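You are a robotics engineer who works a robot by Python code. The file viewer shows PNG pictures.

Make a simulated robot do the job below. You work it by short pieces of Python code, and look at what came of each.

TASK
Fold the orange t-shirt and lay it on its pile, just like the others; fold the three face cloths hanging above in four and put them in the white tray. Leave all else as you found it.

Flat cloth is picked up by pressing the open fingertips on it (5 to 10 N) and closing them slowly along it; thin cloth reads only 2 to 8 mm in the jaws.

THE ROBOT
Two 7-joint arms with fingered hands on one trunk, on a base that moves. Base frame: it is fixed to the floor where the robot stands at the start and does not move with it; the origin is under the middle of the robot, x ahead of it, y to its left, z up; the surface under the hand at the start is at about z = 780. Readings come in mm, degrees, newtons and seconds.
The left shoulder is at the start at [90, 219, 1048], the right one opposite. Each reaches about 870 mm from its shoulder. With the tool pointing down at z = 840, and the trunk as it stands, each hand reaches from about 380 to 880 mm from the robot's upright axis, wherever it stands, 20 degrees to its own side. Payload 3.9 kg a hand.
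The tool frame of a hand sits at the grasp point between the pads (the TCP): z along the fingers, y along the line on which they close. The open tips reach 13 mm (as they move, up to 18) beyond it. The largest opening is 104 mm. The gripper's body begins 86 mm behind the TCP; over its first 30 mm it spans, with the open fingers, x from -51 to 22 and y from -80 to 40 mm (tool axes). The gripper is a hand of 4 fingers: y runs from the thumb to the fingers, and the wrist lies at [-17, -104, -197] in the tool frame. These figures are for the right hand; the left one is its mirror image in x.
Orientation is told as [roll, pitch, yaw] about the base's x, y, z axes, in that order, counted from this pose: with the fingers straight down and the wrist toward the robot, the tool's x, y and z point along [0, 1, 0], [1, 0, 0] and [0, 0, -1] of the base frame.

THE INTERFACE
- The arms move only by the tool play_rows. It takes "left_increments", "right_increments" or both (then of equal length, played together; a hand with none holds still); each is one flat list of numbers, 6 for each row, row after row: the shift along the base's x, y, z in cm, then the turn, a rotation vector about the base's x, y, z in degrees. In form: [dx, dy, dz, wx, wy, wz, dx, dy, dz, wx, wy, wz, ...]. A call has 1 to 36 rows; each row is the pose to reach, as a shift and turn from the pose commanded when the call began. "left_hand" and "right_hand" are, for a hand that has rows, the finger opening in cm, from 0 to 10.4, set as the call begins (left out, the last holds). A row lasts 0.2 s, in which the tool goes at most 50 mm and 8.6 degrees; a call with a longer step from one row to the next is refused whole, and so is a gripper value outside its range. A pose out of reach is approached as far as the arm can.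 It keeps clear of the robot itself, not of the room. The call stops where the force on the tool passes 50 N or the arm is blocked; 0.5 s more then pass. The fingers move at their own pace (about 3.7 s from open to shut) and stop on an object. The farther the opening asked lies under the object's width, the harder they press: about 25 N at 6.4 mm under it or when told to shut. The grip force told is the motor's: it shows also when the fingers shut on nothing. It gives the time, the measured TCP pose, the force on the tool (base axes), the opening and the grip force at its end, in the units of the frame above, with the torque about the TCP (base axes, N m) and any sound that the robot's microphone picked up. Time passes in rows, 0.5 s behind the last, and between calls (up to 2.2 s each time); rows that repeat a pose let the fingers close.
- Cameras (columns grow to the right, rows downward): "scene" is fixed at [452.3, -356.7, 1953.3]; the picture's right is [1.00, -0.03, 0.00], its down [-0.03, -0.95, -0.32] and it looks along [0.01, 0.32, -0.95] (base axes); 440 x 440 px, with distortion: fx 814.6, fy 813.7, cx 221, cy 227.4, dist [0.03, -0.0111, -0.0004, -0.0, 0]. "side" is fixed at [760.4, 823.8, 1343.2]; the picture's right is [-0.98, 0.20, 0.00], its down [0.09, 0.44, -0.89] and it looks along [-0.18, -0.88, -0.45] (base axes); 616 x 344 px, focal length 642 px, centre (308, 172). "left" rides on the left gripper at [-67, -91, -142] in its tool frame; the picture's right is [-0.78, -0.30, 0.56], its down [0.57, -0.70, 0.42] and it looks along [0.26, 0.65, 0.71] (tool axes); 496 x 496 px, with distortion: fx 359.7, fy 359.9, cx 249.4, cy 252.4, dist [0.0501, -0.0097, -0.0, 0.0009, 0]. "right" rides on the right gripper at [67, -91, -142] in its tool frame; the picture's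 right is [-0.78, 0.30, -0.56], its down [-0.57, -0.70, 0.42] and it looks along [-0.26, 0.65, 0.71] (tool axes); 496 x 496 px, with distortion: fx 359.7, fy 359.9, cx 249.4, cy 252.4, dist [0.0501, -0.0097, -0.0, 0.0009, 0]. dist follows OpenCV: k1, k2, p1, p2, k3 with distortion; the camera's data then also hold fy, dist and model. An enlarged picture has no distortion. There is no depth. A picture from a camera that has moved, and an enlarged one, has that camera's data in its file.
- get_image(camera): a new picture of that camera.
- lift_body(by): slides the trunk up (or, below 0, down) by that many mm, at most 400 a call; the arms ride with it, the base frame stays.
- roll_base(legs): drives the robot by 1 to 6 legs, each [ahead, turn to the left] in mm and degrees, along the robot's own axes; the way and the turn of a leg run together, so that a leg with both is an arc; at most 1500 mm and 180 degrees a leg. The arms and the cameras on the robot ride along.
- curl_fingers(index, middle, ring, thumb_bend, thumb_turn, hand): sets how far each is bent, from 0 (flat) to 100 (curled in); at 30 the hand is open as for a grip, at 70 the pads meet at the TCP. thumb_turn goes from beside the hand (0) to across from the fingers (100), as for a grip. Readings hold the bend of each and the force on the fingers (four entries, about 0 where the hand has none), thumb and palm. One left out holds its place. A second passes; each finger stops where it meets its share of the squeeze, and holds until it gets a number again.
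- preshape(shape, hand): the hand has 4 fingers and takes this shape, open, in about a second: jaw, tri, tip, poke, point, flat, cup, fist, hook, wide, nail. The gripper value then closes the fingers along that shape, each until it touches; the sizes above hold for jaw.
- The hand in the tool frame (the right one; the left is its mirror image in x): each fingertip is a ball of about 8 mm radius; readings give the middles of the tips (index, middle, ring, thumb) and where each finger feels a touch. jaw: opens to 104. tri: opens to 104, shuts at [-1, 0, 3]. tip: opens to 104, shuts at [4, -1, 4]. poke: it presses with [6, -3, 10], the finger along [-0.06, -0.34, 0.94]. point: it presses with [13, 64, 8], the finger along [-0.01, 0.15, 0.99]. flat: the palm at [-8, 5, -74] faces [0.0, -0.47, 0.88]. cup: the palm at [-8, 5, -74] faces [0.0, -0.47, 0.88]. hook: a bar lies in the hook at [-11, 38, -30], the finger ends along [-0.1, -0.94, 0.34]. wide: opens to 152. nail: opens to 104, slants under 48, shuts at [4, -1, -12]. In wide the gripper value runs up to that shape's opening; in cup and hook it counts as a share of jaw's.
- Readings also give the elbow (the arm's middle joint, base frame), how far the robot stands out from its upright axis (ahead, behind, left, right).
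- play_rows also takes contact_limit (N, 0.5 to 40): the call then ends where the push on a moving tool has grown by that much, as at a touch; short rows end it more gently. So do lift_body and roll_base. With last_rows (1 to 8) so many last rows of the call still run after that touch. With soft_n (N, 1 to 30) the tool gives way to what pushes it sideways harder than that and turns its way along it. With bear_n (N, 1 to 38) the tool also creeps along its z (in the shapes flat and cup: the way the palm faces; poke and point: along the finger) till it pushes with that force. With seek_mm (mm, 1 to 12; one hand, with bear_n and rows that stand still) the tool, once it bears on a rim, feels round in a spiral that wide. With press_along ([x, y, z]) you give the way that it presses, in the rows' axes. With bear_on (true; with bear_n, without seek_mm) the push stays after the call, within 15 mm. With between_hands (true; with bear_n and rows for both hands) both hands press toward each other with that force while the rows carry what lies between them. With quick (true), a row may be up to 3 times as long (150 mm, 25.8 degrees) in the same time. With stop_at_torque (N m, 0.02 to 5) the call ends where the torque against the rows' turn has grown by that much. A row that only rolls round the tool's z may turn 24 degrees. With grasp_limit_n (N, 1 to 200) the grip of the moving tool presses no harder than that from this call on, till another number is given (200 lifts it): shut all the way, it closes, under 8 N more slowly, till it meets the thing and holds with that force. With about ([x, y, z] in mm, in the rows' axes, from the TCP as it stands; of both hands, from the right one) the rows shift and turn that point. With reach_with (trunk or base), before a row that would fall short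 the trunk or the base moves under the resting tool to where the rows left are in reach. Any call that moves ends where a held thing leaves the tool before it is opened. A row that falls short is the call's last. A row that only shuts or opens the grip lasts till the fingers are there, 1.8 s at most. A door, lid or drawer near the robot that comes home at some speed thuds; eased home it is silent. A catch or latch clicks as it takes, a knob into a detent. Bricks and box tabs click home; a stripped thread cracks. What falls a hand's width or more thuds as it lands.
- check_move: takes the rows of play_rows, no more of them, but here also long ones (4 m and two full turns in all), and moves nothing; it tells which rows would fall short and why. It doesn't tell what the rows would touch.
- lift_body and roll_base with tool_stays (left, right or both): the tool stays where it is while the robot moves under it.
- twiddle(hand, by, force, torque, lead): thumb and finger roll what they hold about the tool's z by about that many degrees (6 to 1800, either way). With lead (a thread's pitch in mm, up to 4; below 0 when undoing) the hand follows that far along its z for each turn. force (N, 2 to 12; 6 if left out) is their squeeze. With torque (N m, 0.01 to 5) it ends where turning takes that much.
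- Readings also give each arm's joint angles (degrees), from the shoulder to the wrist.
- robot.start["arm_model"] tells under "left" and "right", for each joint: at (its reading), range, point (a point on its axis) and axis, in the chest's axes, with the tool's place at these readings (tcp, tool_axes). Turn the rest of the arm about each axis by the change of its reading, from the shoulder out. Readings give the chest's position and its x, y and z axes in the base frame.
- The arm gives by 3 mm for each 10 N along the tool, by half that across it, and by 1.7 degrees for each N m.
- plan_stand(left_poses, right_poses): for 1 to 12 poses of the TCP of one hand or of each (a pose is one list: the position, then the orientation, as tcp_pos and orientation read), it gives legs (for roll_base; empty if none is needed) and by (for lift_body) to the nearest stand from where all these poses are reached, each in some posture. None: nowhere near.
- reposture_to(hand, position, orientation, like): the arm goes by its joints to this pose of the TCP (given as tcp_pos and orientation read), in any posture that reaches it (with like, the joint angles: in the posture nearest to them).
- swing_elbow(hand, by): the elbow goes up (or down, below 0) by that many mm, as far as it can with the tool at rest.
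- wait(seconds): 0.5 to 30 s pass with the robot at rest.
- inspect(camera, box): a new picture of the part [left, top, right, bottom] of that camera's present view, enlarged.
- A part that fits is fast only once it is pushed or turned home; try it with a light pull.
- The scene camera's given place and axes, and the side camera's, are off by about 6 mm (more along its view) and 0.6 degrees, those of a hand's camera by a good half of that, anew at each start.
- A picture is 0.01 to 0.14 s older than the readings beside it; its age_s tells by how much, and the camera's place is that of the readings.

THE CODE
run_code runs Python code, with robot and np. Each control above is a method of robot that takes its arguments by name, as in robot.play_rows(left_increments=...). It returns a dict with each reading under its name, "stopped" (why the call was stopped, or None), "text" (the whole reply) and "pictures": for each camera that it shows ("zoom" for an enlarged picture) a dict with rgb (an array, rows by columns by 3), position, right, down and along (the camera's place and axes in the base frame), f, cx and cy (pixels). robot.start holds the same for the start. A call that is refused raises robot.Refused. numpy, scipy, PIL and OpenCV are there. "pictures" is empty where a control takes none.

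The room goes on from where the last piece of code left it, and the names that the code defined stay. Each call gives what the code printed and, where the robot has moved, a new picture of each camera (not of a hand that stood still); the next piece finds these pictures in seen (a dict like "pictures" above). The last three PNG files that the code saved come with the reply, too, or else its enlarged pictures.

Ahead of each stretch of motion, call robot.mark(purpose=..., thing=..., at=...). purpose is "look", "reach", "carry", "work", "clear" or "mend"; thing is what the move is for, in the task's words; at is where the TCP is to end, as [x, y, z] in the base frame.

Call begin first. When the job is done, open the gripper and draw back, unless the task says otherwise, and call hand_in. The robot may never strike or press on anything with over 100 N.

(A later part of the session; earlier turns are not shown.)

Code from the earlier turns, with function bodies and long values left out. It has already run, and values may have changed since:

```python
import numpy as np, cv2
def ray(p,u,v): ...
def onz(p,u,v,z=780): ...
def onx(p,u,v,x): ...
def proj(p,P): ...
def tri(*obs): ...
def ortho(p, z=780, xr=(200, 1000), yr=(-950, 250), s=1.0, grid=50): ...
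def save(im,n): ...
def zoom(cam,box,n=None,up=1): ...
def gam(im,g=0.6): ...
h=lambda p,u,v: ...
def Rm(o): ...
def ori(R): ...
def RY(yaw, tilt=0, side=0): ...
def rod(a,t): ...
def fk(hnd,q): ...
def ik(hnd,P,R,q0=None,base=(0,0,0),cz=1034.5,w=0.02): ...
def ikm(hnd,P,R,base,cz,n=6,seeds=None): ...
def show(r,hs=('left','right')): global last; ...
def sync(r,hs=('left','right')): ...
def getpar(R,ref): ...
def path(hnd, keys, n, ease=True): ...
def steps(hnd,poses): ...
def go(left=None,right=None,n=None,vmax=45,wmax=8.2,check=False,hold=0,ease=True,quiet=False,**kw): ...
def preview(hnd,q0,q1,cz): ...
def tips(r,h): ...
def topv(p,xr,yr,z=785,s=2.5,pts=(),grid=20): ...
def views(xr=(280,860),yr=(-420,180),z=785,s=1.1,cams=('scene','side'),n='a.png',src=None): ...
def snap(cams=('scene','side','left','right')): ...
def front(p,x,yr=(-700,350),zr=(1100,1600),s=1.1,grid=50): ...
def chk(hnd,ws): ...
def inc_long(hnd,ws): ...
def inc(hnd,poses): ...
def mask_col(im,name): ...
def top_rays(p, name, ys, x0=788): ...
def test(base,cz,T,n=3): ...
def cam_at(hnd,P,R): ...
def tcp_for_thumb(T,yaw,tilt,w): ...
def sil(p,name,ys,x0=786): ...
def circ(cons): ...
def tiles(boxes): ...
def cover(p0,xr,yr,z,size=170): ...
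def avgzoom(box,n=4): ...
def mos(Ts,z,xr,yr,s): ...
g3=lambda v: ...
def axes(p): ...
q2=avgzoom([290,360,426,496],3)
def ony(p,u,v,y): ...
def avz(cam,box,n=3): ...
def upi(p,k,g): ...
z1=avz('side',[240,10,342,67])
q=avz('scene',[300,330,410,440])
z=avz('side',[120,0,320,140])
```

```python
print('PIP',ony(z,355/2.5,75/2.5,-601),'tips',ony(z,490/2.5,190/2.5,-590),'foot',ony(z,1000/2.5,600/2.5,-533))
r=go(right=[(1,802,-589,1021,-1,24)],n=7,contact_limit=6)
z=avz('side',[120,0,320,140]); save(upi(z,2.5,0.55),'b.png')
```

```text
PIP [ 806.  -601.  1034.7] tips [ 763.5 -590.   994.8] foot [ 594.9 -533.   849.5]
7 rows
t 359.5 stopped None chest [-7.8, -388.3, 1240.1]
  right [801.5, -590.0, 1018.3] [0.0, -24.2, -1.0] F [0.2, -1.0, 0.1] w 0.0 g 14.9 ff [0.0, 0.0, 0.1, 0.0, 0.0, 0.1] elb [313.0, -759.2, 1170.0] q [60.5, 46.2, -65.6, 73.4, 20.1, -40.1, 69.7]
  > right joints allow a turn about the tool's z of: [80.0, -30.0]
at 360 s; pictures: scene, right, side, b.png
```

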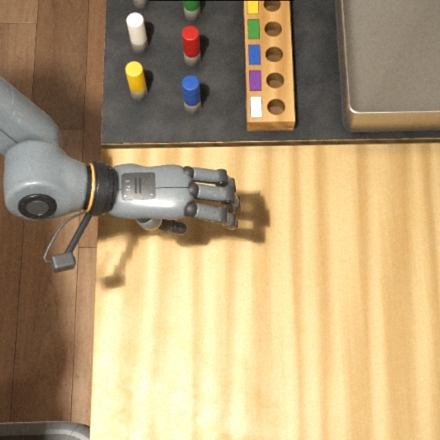

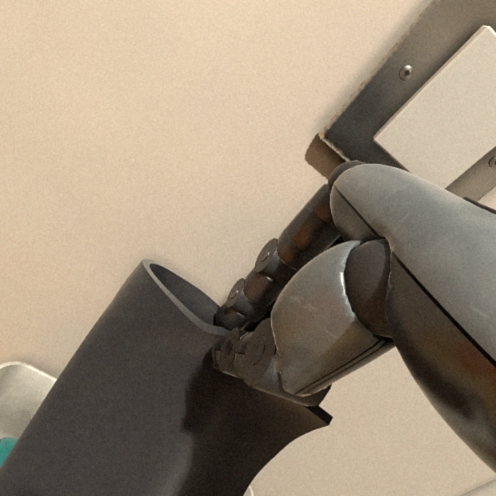

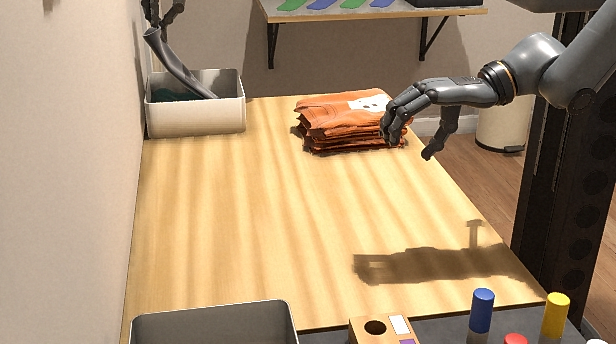

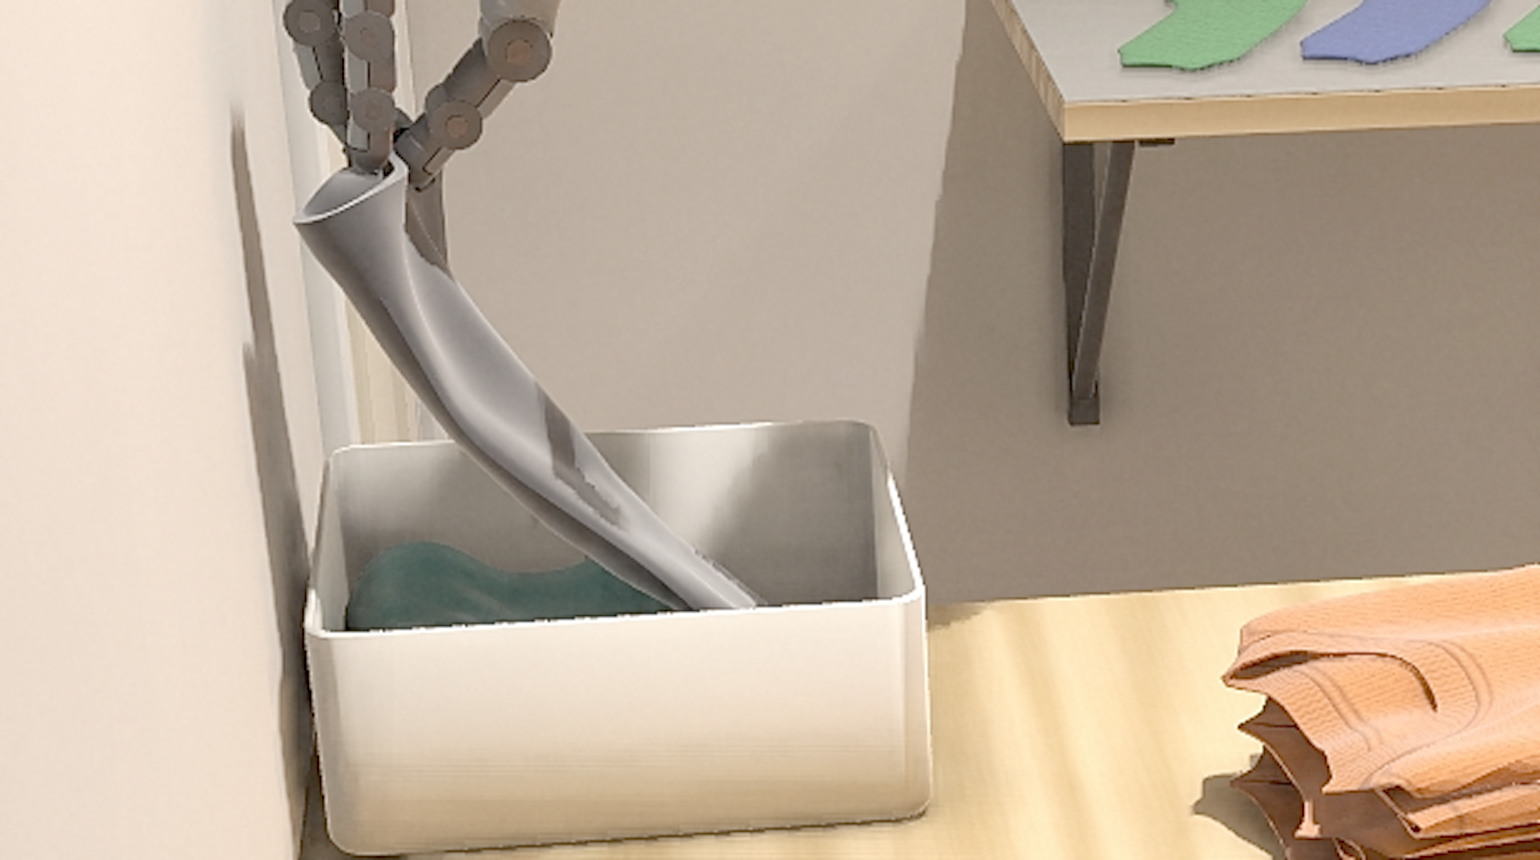

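```python
r=go(right=[(0.5,801,-589,975,-1,26),(0.75,785,-589,953,-1,29),(1,755,-589,938,-1,31)],n=11)
z=avz('side',[120,0,320,140]); save(upi(z,2.5,0.55),'b.png')
```

```text
11 rows
t 362.7 stopped None chest [-8.1, -388.5, 1240.3]
  right [754.8, -590.7, 936.3] [0.0, -31.0, -1.1] F [0.2, -0.6, 0.7] w 0.0 g 14.8 ff [0.1, 0.0, 0.0, 0.1, 0.0, 0.1] elb [267.9, -774.8, 1105.9] q [44.1, 45.3, -61.2, 77.0, -11.0, -36.4, 88.9]
  > right joints allow a turn about the tool's z of: [120.0, -110.0]
at 363 s; pictures: scene, right, side, b.png
```

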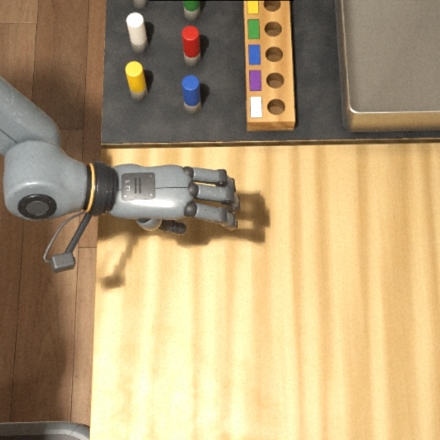

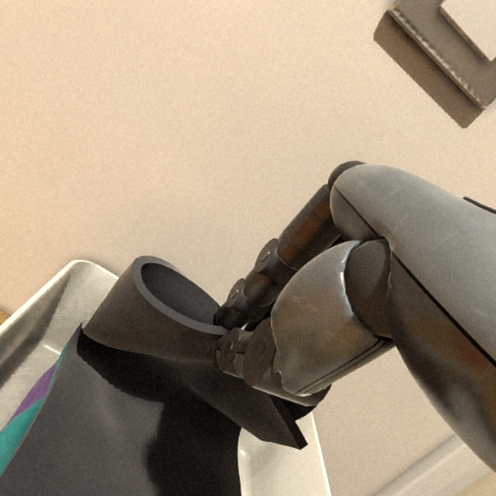

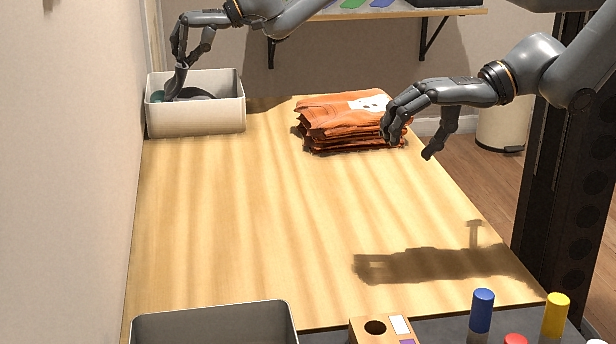

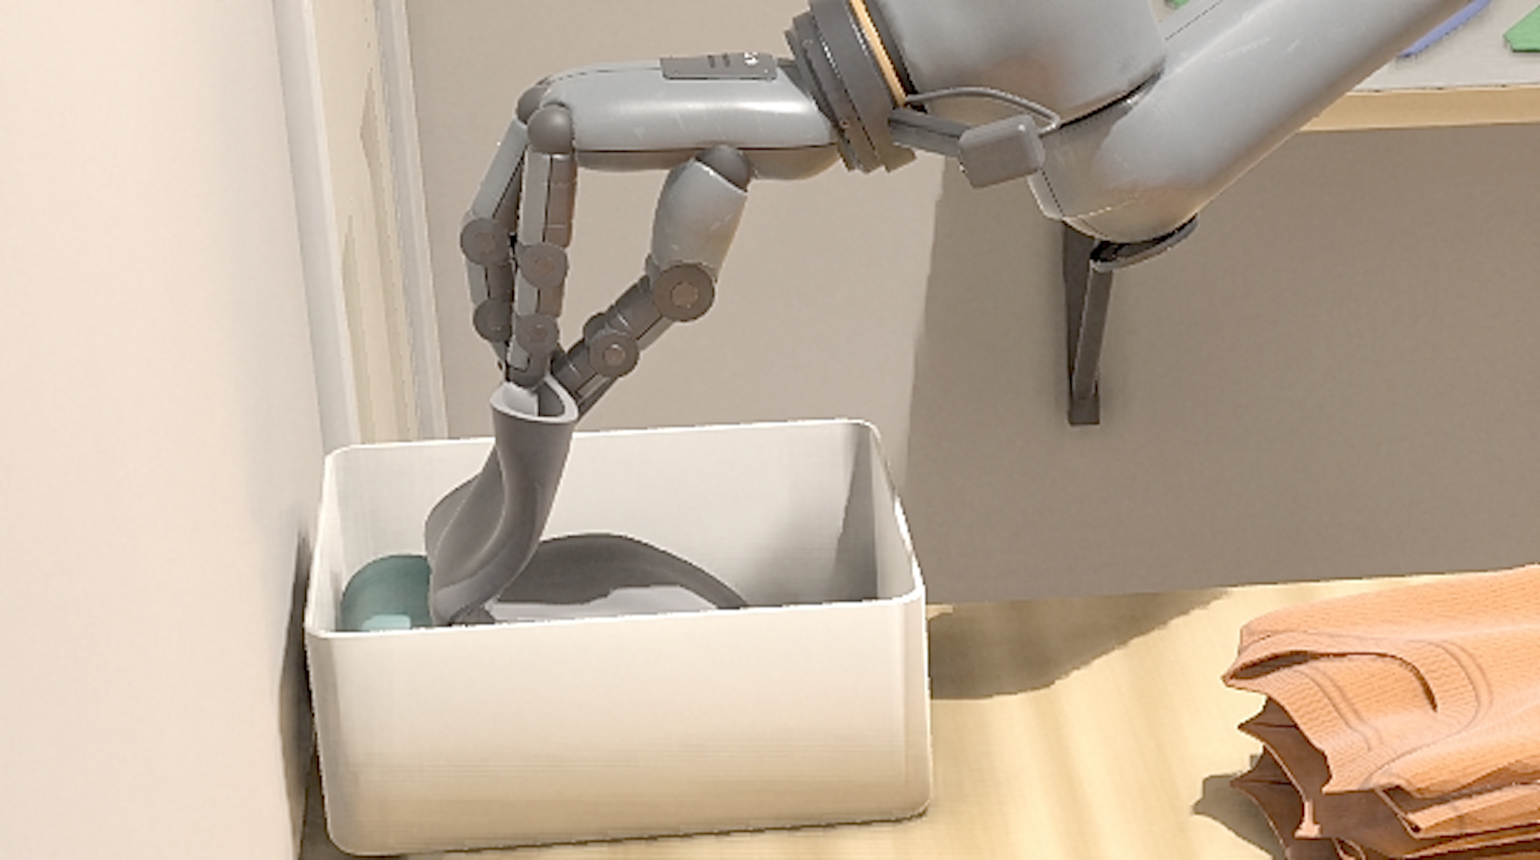

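```python
q=avz('right',[0,240,256,496]); save(upi(q,2,0.5),'a.png')
z2=avz('side',[140,50,247,110]); save(upi(z2,2.5,0.5),'b.png')
hz=lambda p,u,v,k:(p,(u+.5)/k-.5,(v+.5)/k-.5)
print('tube top',tri(hz(z,540,420,2.5),(seen['right'],140,257)))
print('kink',tri(hz(z,462,618,2.5),(seen['right'],81,328)))
print('rim corner',tri(hz(z,308,622,2.5),(seen['right'],78,260)))
```

```text
tube top (array([ 755.3, -528.6,  932.2]), [3.2, 3.2])
kink (array([ 787.6, -529.2,  859.1]), [0.6, 0.6])
rim corner (array([ 837.5, -503.4,  868.2]), [2.2, 2.2])
at 363 s; pictures: a.png, b.png
```

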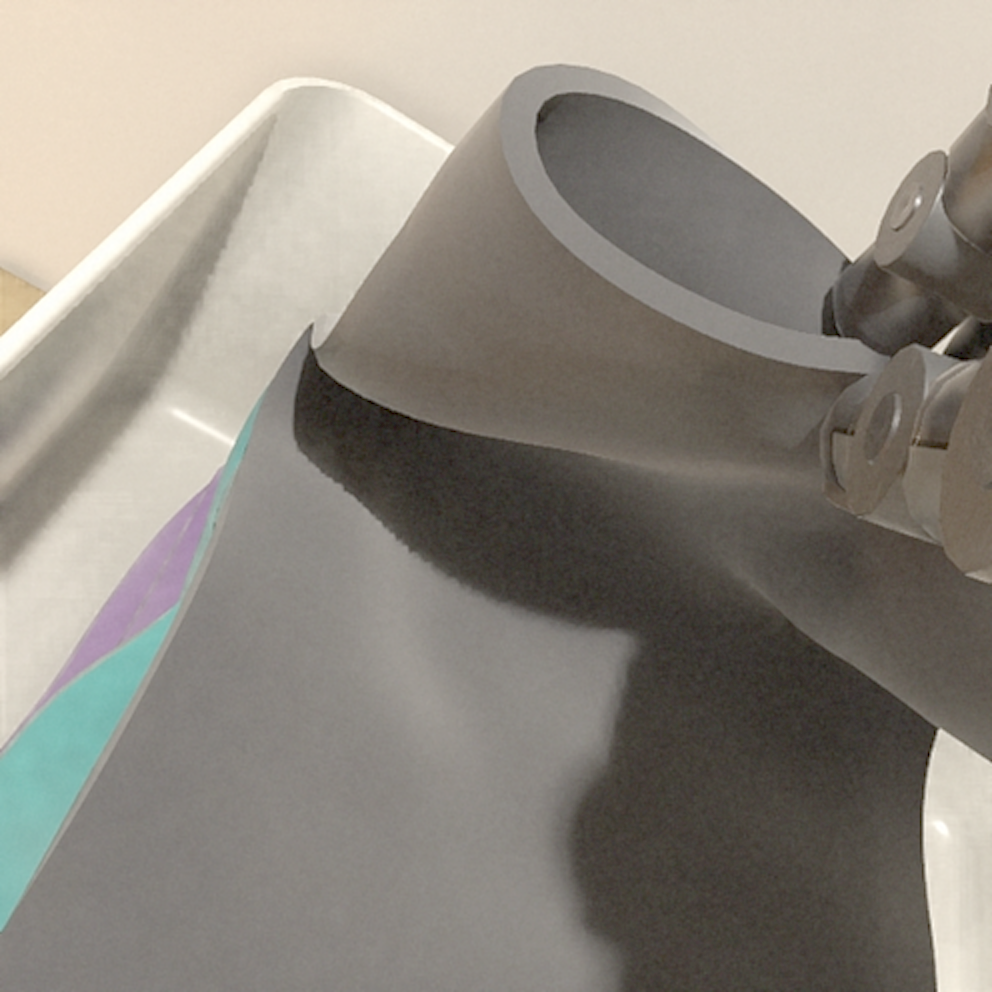

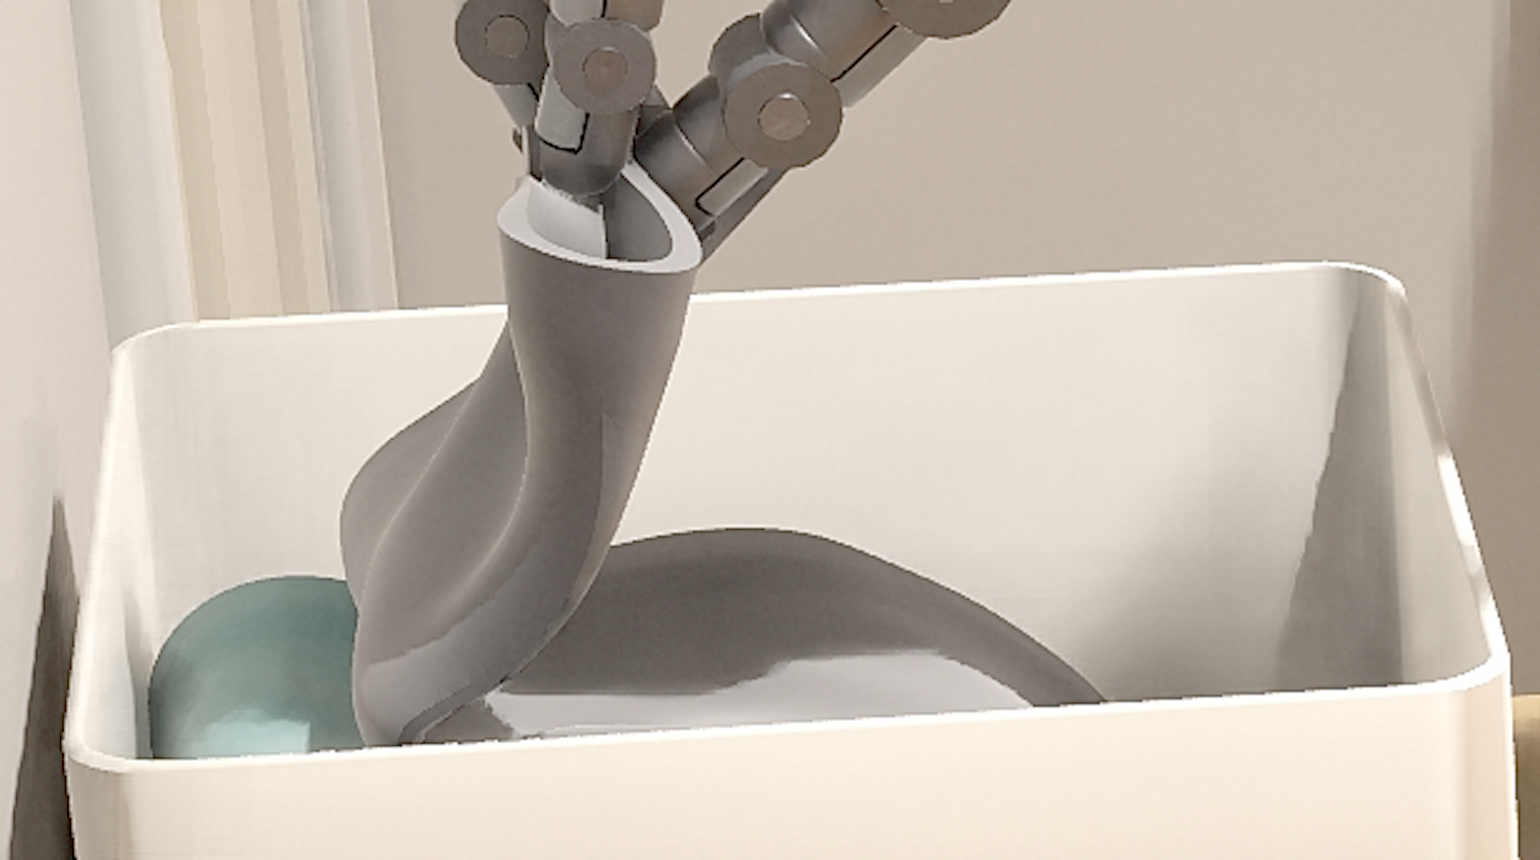

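```python
print([ony(z,(u+.5)/2.5-.5,(v+.5)/2.5-.5,-530) for u,v in ((345,215),(480,425),(725,605))])
r=go(right=[(0.5,768,-589,995,-1,26),(1,788,-589,1046,-1,22)],n=9,hold=1)
z=avz('side',[120,0,320,140]); save(upi(z,2.5,0.55),'b.png')
```

```text
[array([ 812.2, -530. , 1003.8]), array([ 774.5, -530. ,  928.2]), array([ 694.7, -530. ,  856.3])]
9 rows
t 365.2 stopped None chest [-7.8, -388.3, 1240.5]
  right [788.1, -589.8, 1043.2] [0.1, -22.1, -1.1] F [0.2, -0.5, 0.1] w 0.0 g 15.0 ff [0.0, 0.0, 0.1, 0.0, 0.1, 0.1] elb [310.2, -771.8, 1186.1] q [62.2, 49.7, -65.0, 79.2, 26.1, -44.7, 66.7]
  > right joints allow a turn about the tool's z of: [90.0, -30.0]
at 365 s; pictures: scene, right, side, b.png
```

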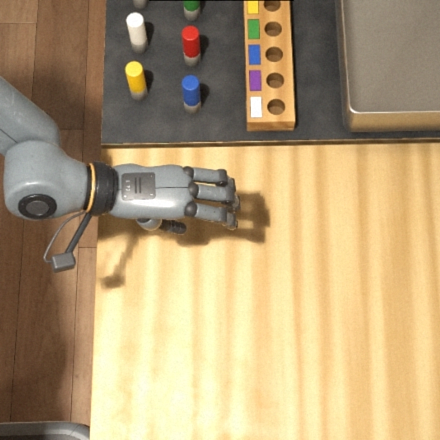

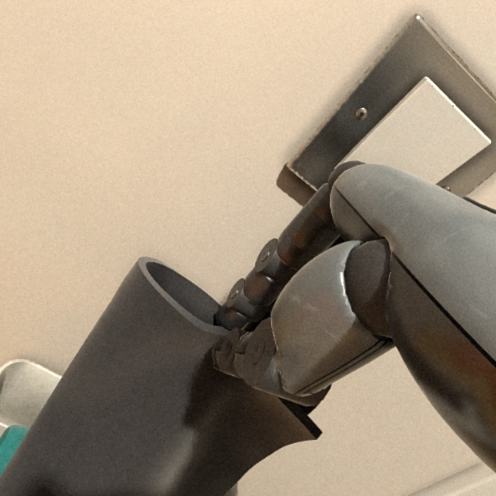

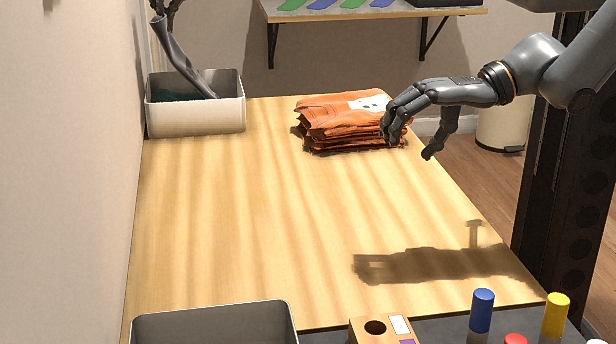

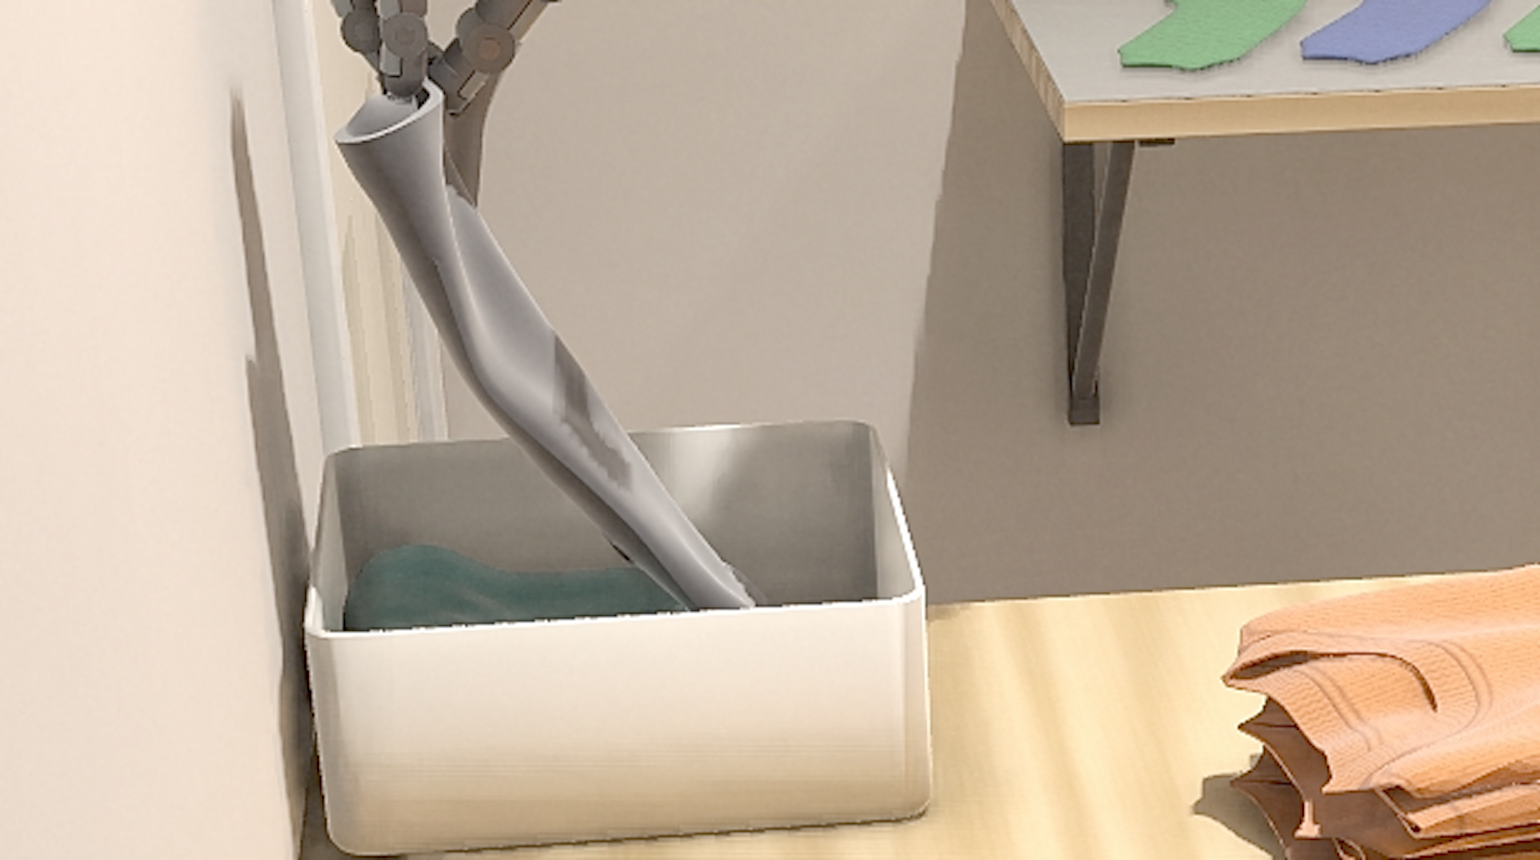

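```python
r=go(right=[(1,790,-589,1067,-1,21)],n=4,hold=1)
z=avz('side',[120,0,320,140]); save(upi(z,2.5,0.55),'b.png')
```

```text
4 rows
t 366.9 stopped None chest [-7.8, -388.2, 1240.5]
  right [789.8, -590.0, 1064.4] [0.1, -21.1, -1.1] F [0.2, -1.0, 0.0] w 0.0 g 15.0 ff [0.1, 0.1, 0.0, 0.0, 0.0, 0.1] elb [313.0, -770.9, 1197.0] q [64.6, 50.3, -64.4, 79.5, 30.5, -46.8, 63.6]
  > right joints allow a turn about the tool's z of: [90.0, -30.0]
at 367 s; pictures: scene, right, side, b.png
```

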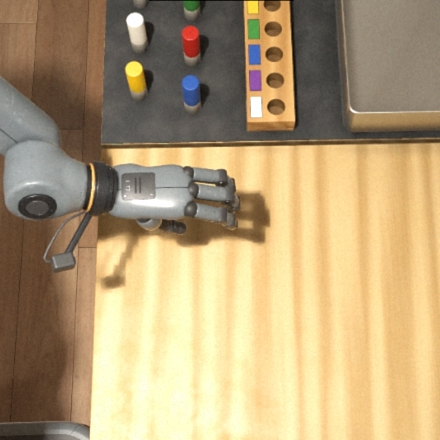

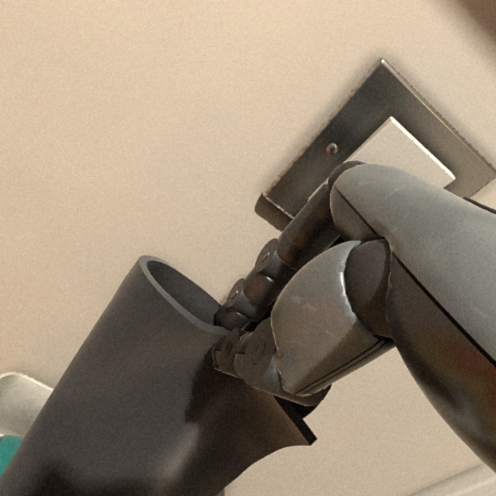

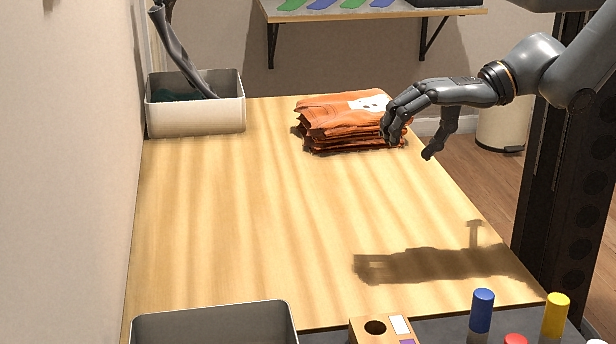

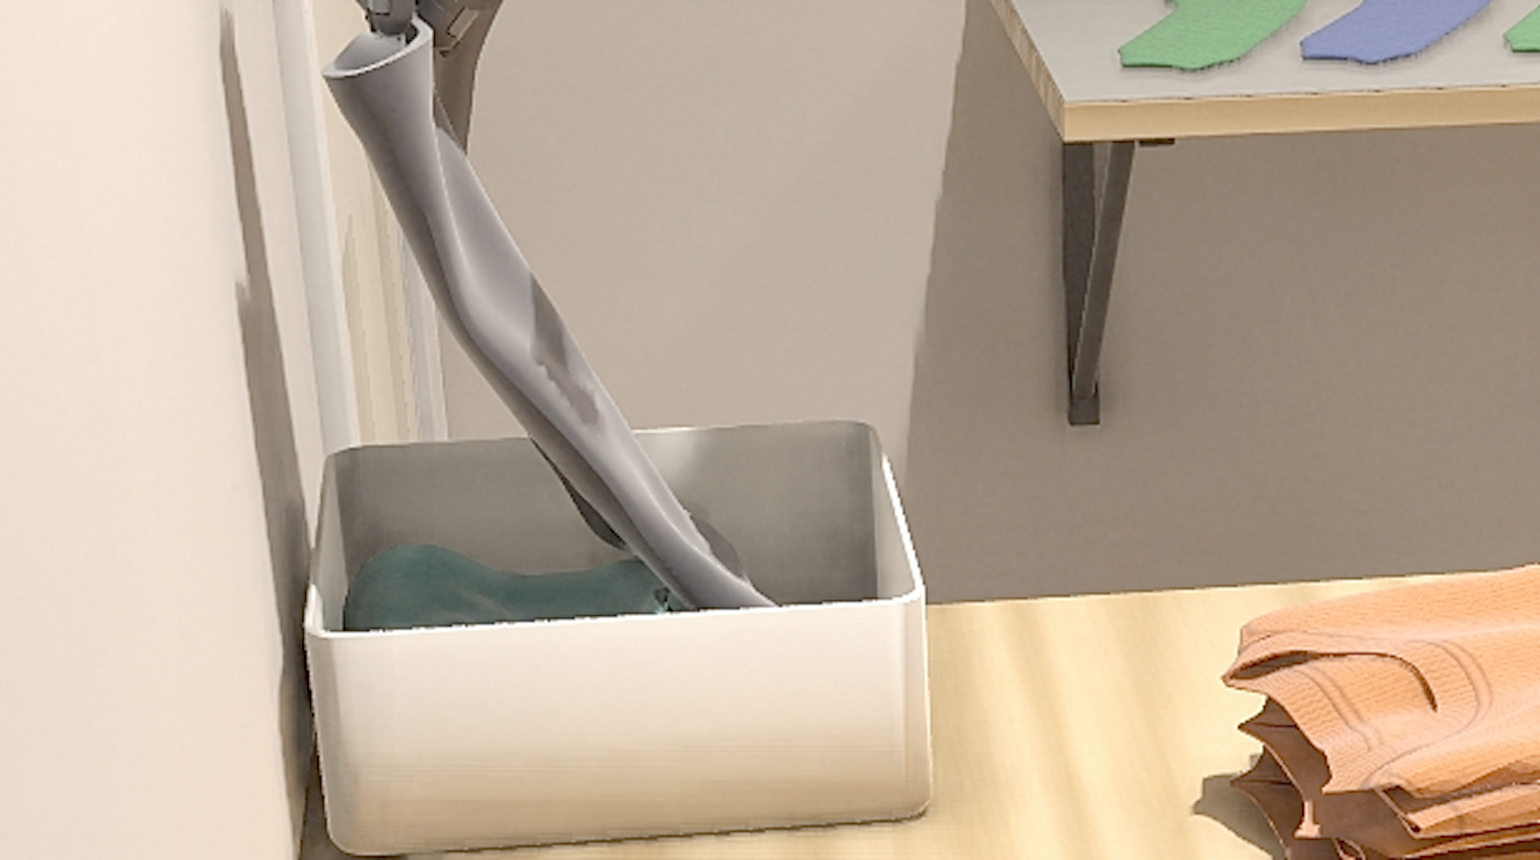

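```python
r=go(right=[(0.3,799,-589,1030,-1,23),(0.55,797,-589,990,-1,26),(0.75,778,-589,964,-1,28),(1,735,-589,940,-1,30)],n=15)
z=avz('side',[120,20,320,140]); save(upi(z,2.5,0.55),'b.png')
q=avz('right',[0,220,276,496]); save(upi(q,2,0.5),'a.png')
```

```text
15 rows
t 371.6 stopped None chest [-7.9, -388.5, 1241.0]
  right [734.9, -589.8, 937.8] [0.2, -29.9, -1.1] F [0.1, -1.4, 0.2] w 0.0 g 15.3 ff [0.0, 0.0, 0.0, 0.0, 0.0, 0.1] elb [256.9, -788.0, 1106.9] q [42.1, 47.9, -60.6, 83.0, -9.4, -39.1, 87.4]
  > right joints allow a turn about the tool's z of: [140.0, -120.0]
at 372 s; pictures: scene, right, side, b.png, a.png
```

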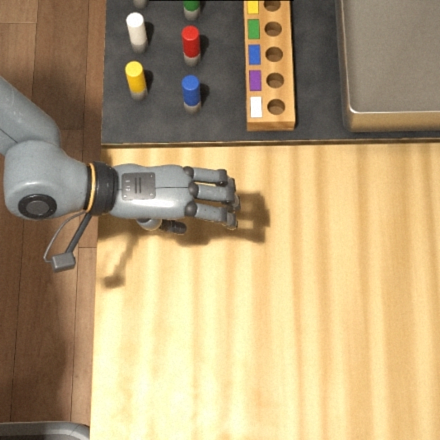

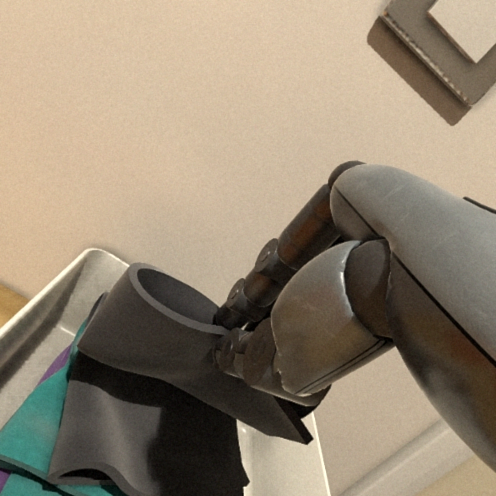

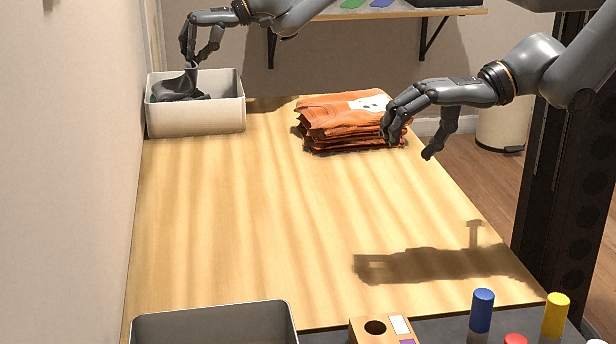

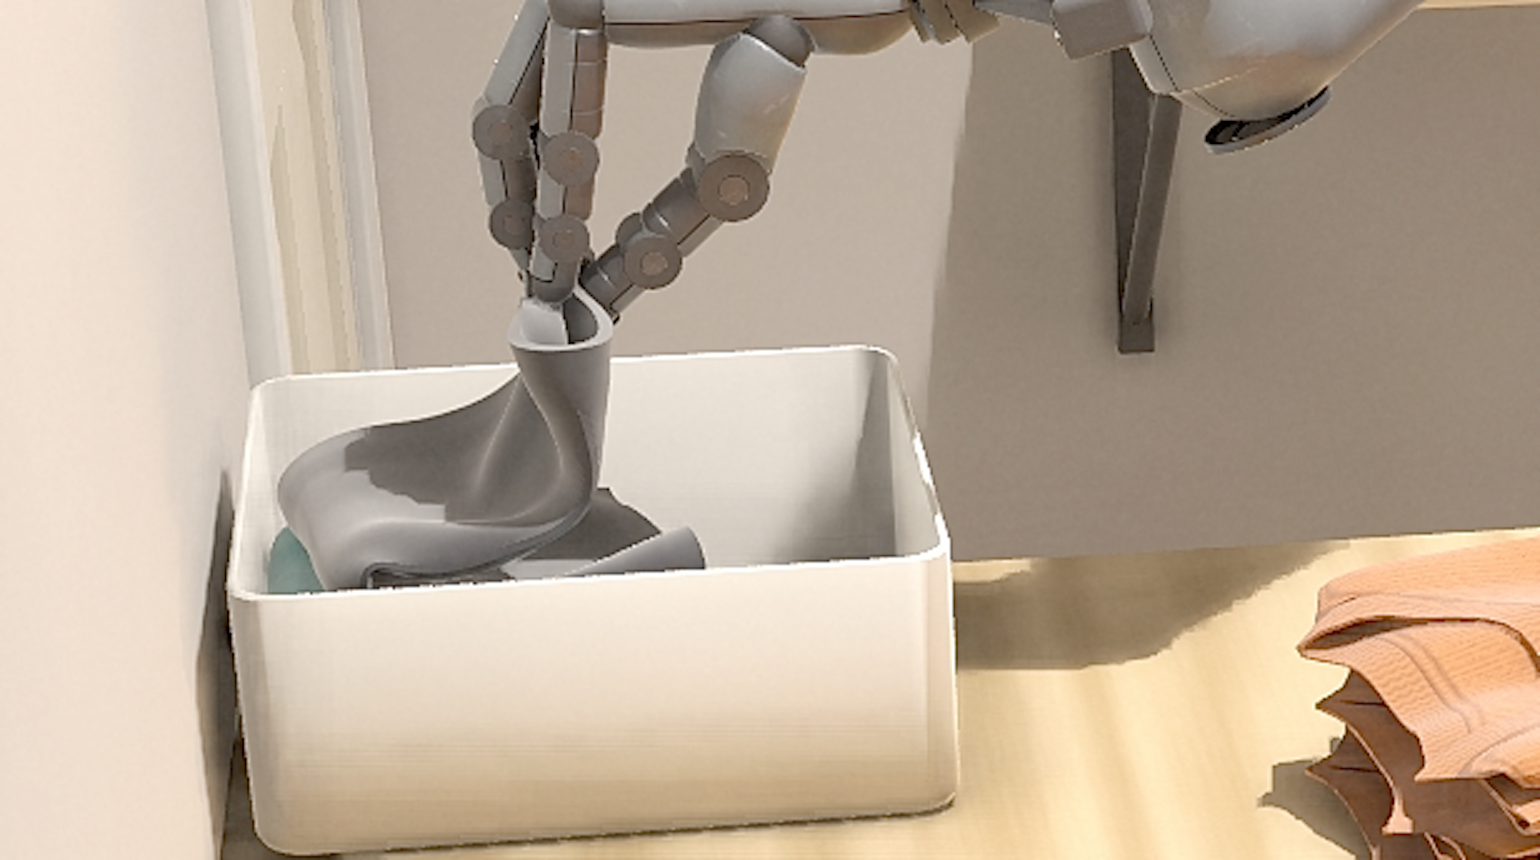

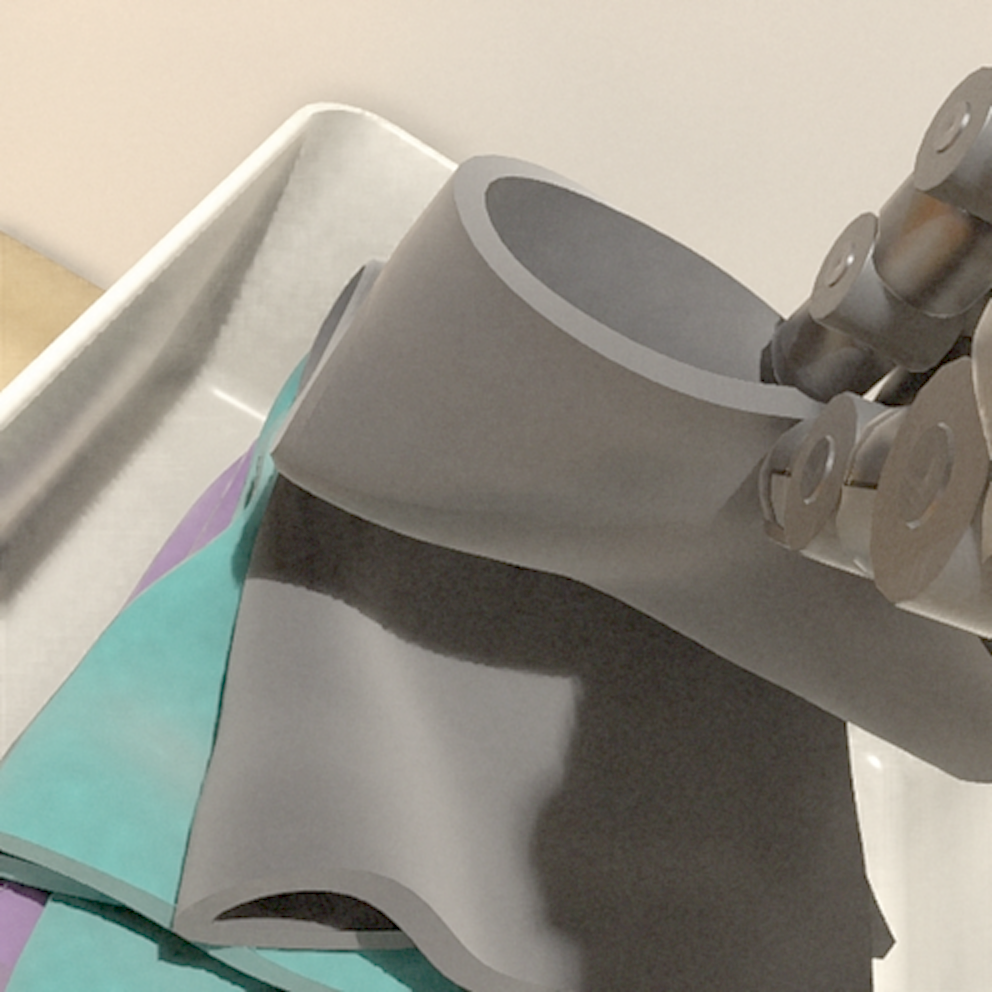

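```python
print('foot tube tip',tri(hz(z,702,566,2.5),hz(q,178,928,2)))
print('kink',tri(hz(z,365,575,2.5),hz(q,368,265,2)))
print('tube top',tri(hz(z,575,350,2.5),hz(q,468,162,2)))
save(gam(np.hstack([ortho(q,852,(650,860),(-720,-490),3.2,20),ortho(q,830,(650,860),(-720,-490),3.2,20)]),0.5),'c.png')
q3=avz('right',[120,330,286,496]); save(upi(q3,2,0.4),'a.png')
```

```text
foot tube tip (array([ 696.9, -553. ,  846. ]), [1.9, 1.9])
kink (array([ 801.4, -527.3,  862.3]), [1.5, 1.5])
tube top (array([ 733.8, -526.7,  929.7]), [2.6, 2.6])
at 372 s; pictures: c.png, a.png
```

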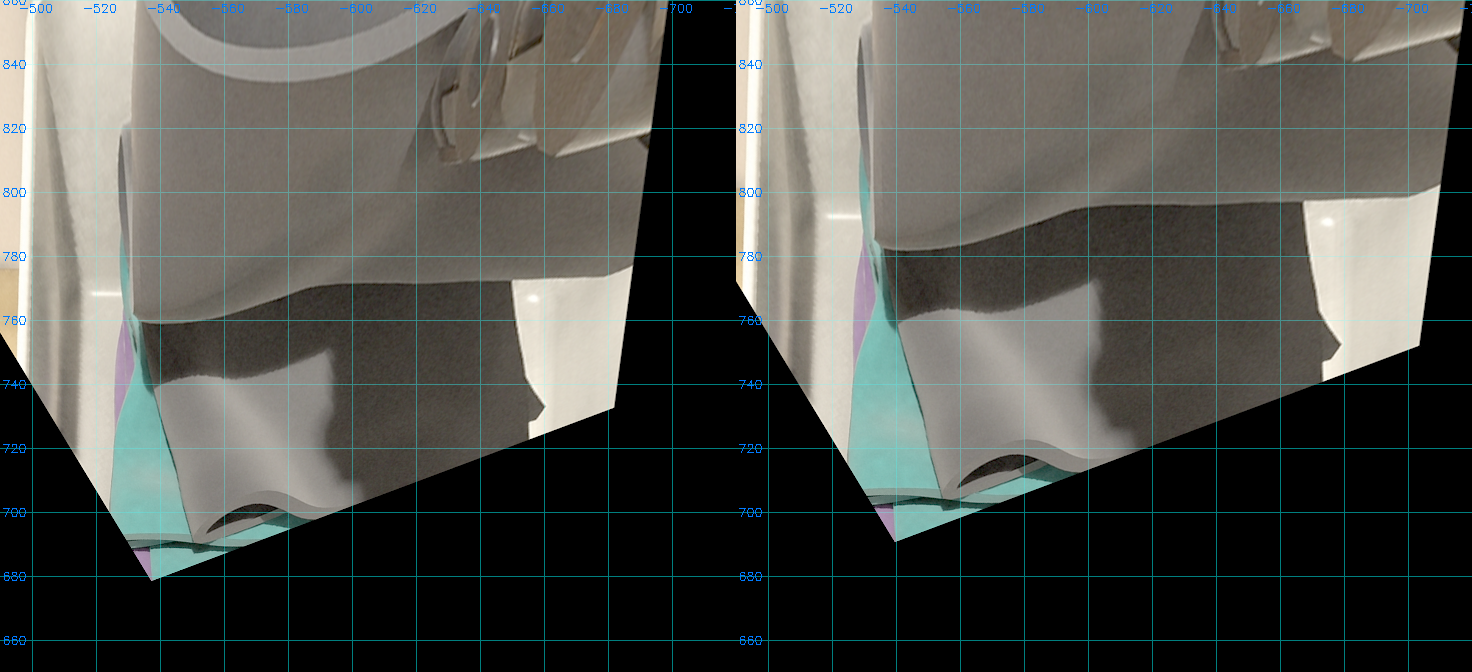

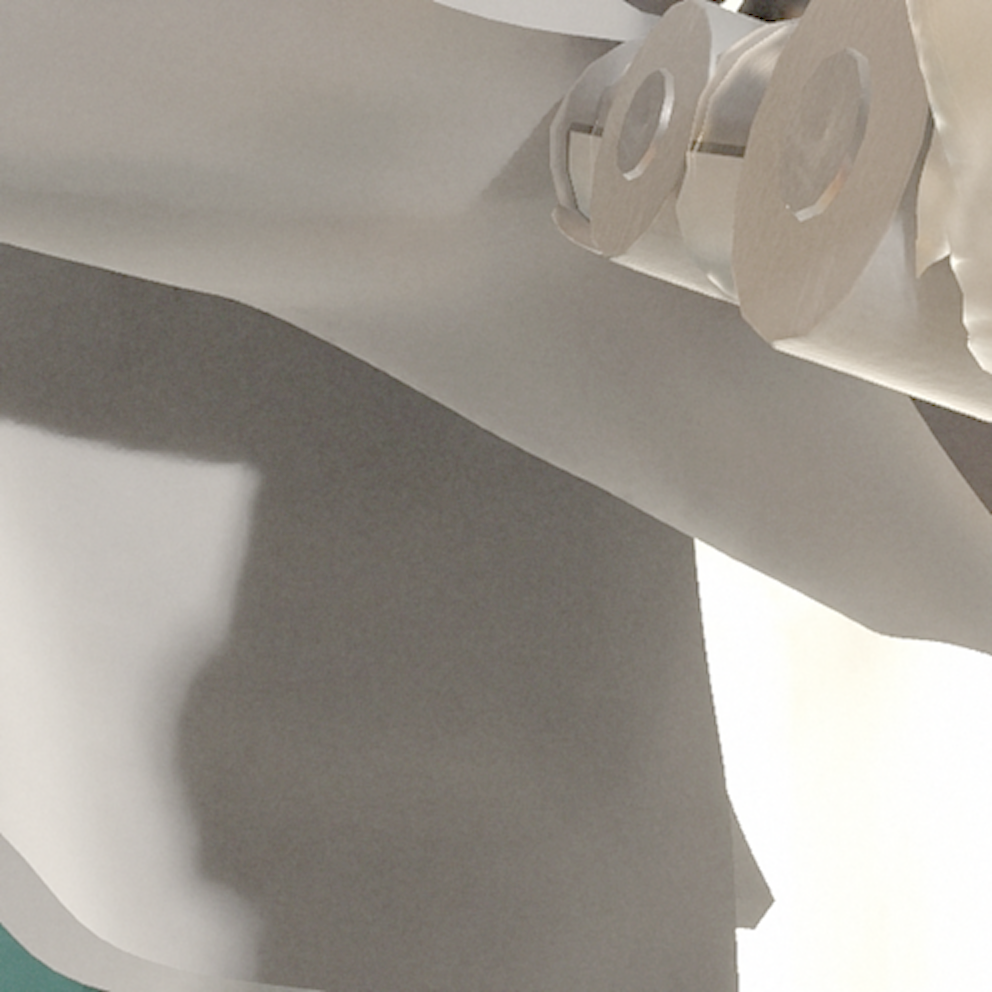

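```python
r=go(right=[(0.5,712,-598,912,5,35),(1,702,-606,878,11,40)],n=9)
z=avz('side',[120,40,290,140]); save(upi(z,2.5,0.55),'b.png')
q=avz('right',[0,170,326,496]); save(upi(q,2,0.5),'a.png')
```

```text
9 rows
t 374.6 stopped None chest [-7.7, -388.2, 1239.6]
  right [702.6, -606.5, 877.1] [0.1, -40.0, 11.0] F [0.1, -0.9, 0.6] w 0.0 g 15.2 ff [0.1, 0.0, 0.0, 0.0, 0.1, 0.0] elb [175.9, -751.9, 1011.1] q [18.1, 32.8, -27.0, 70.2, -71.9, -3.8, 111.5]
  > right joints allow a turn about the tool's z of: [190.0, -320.0]
at 375 s; pictures: scene, right, side, b.png, a.png
```

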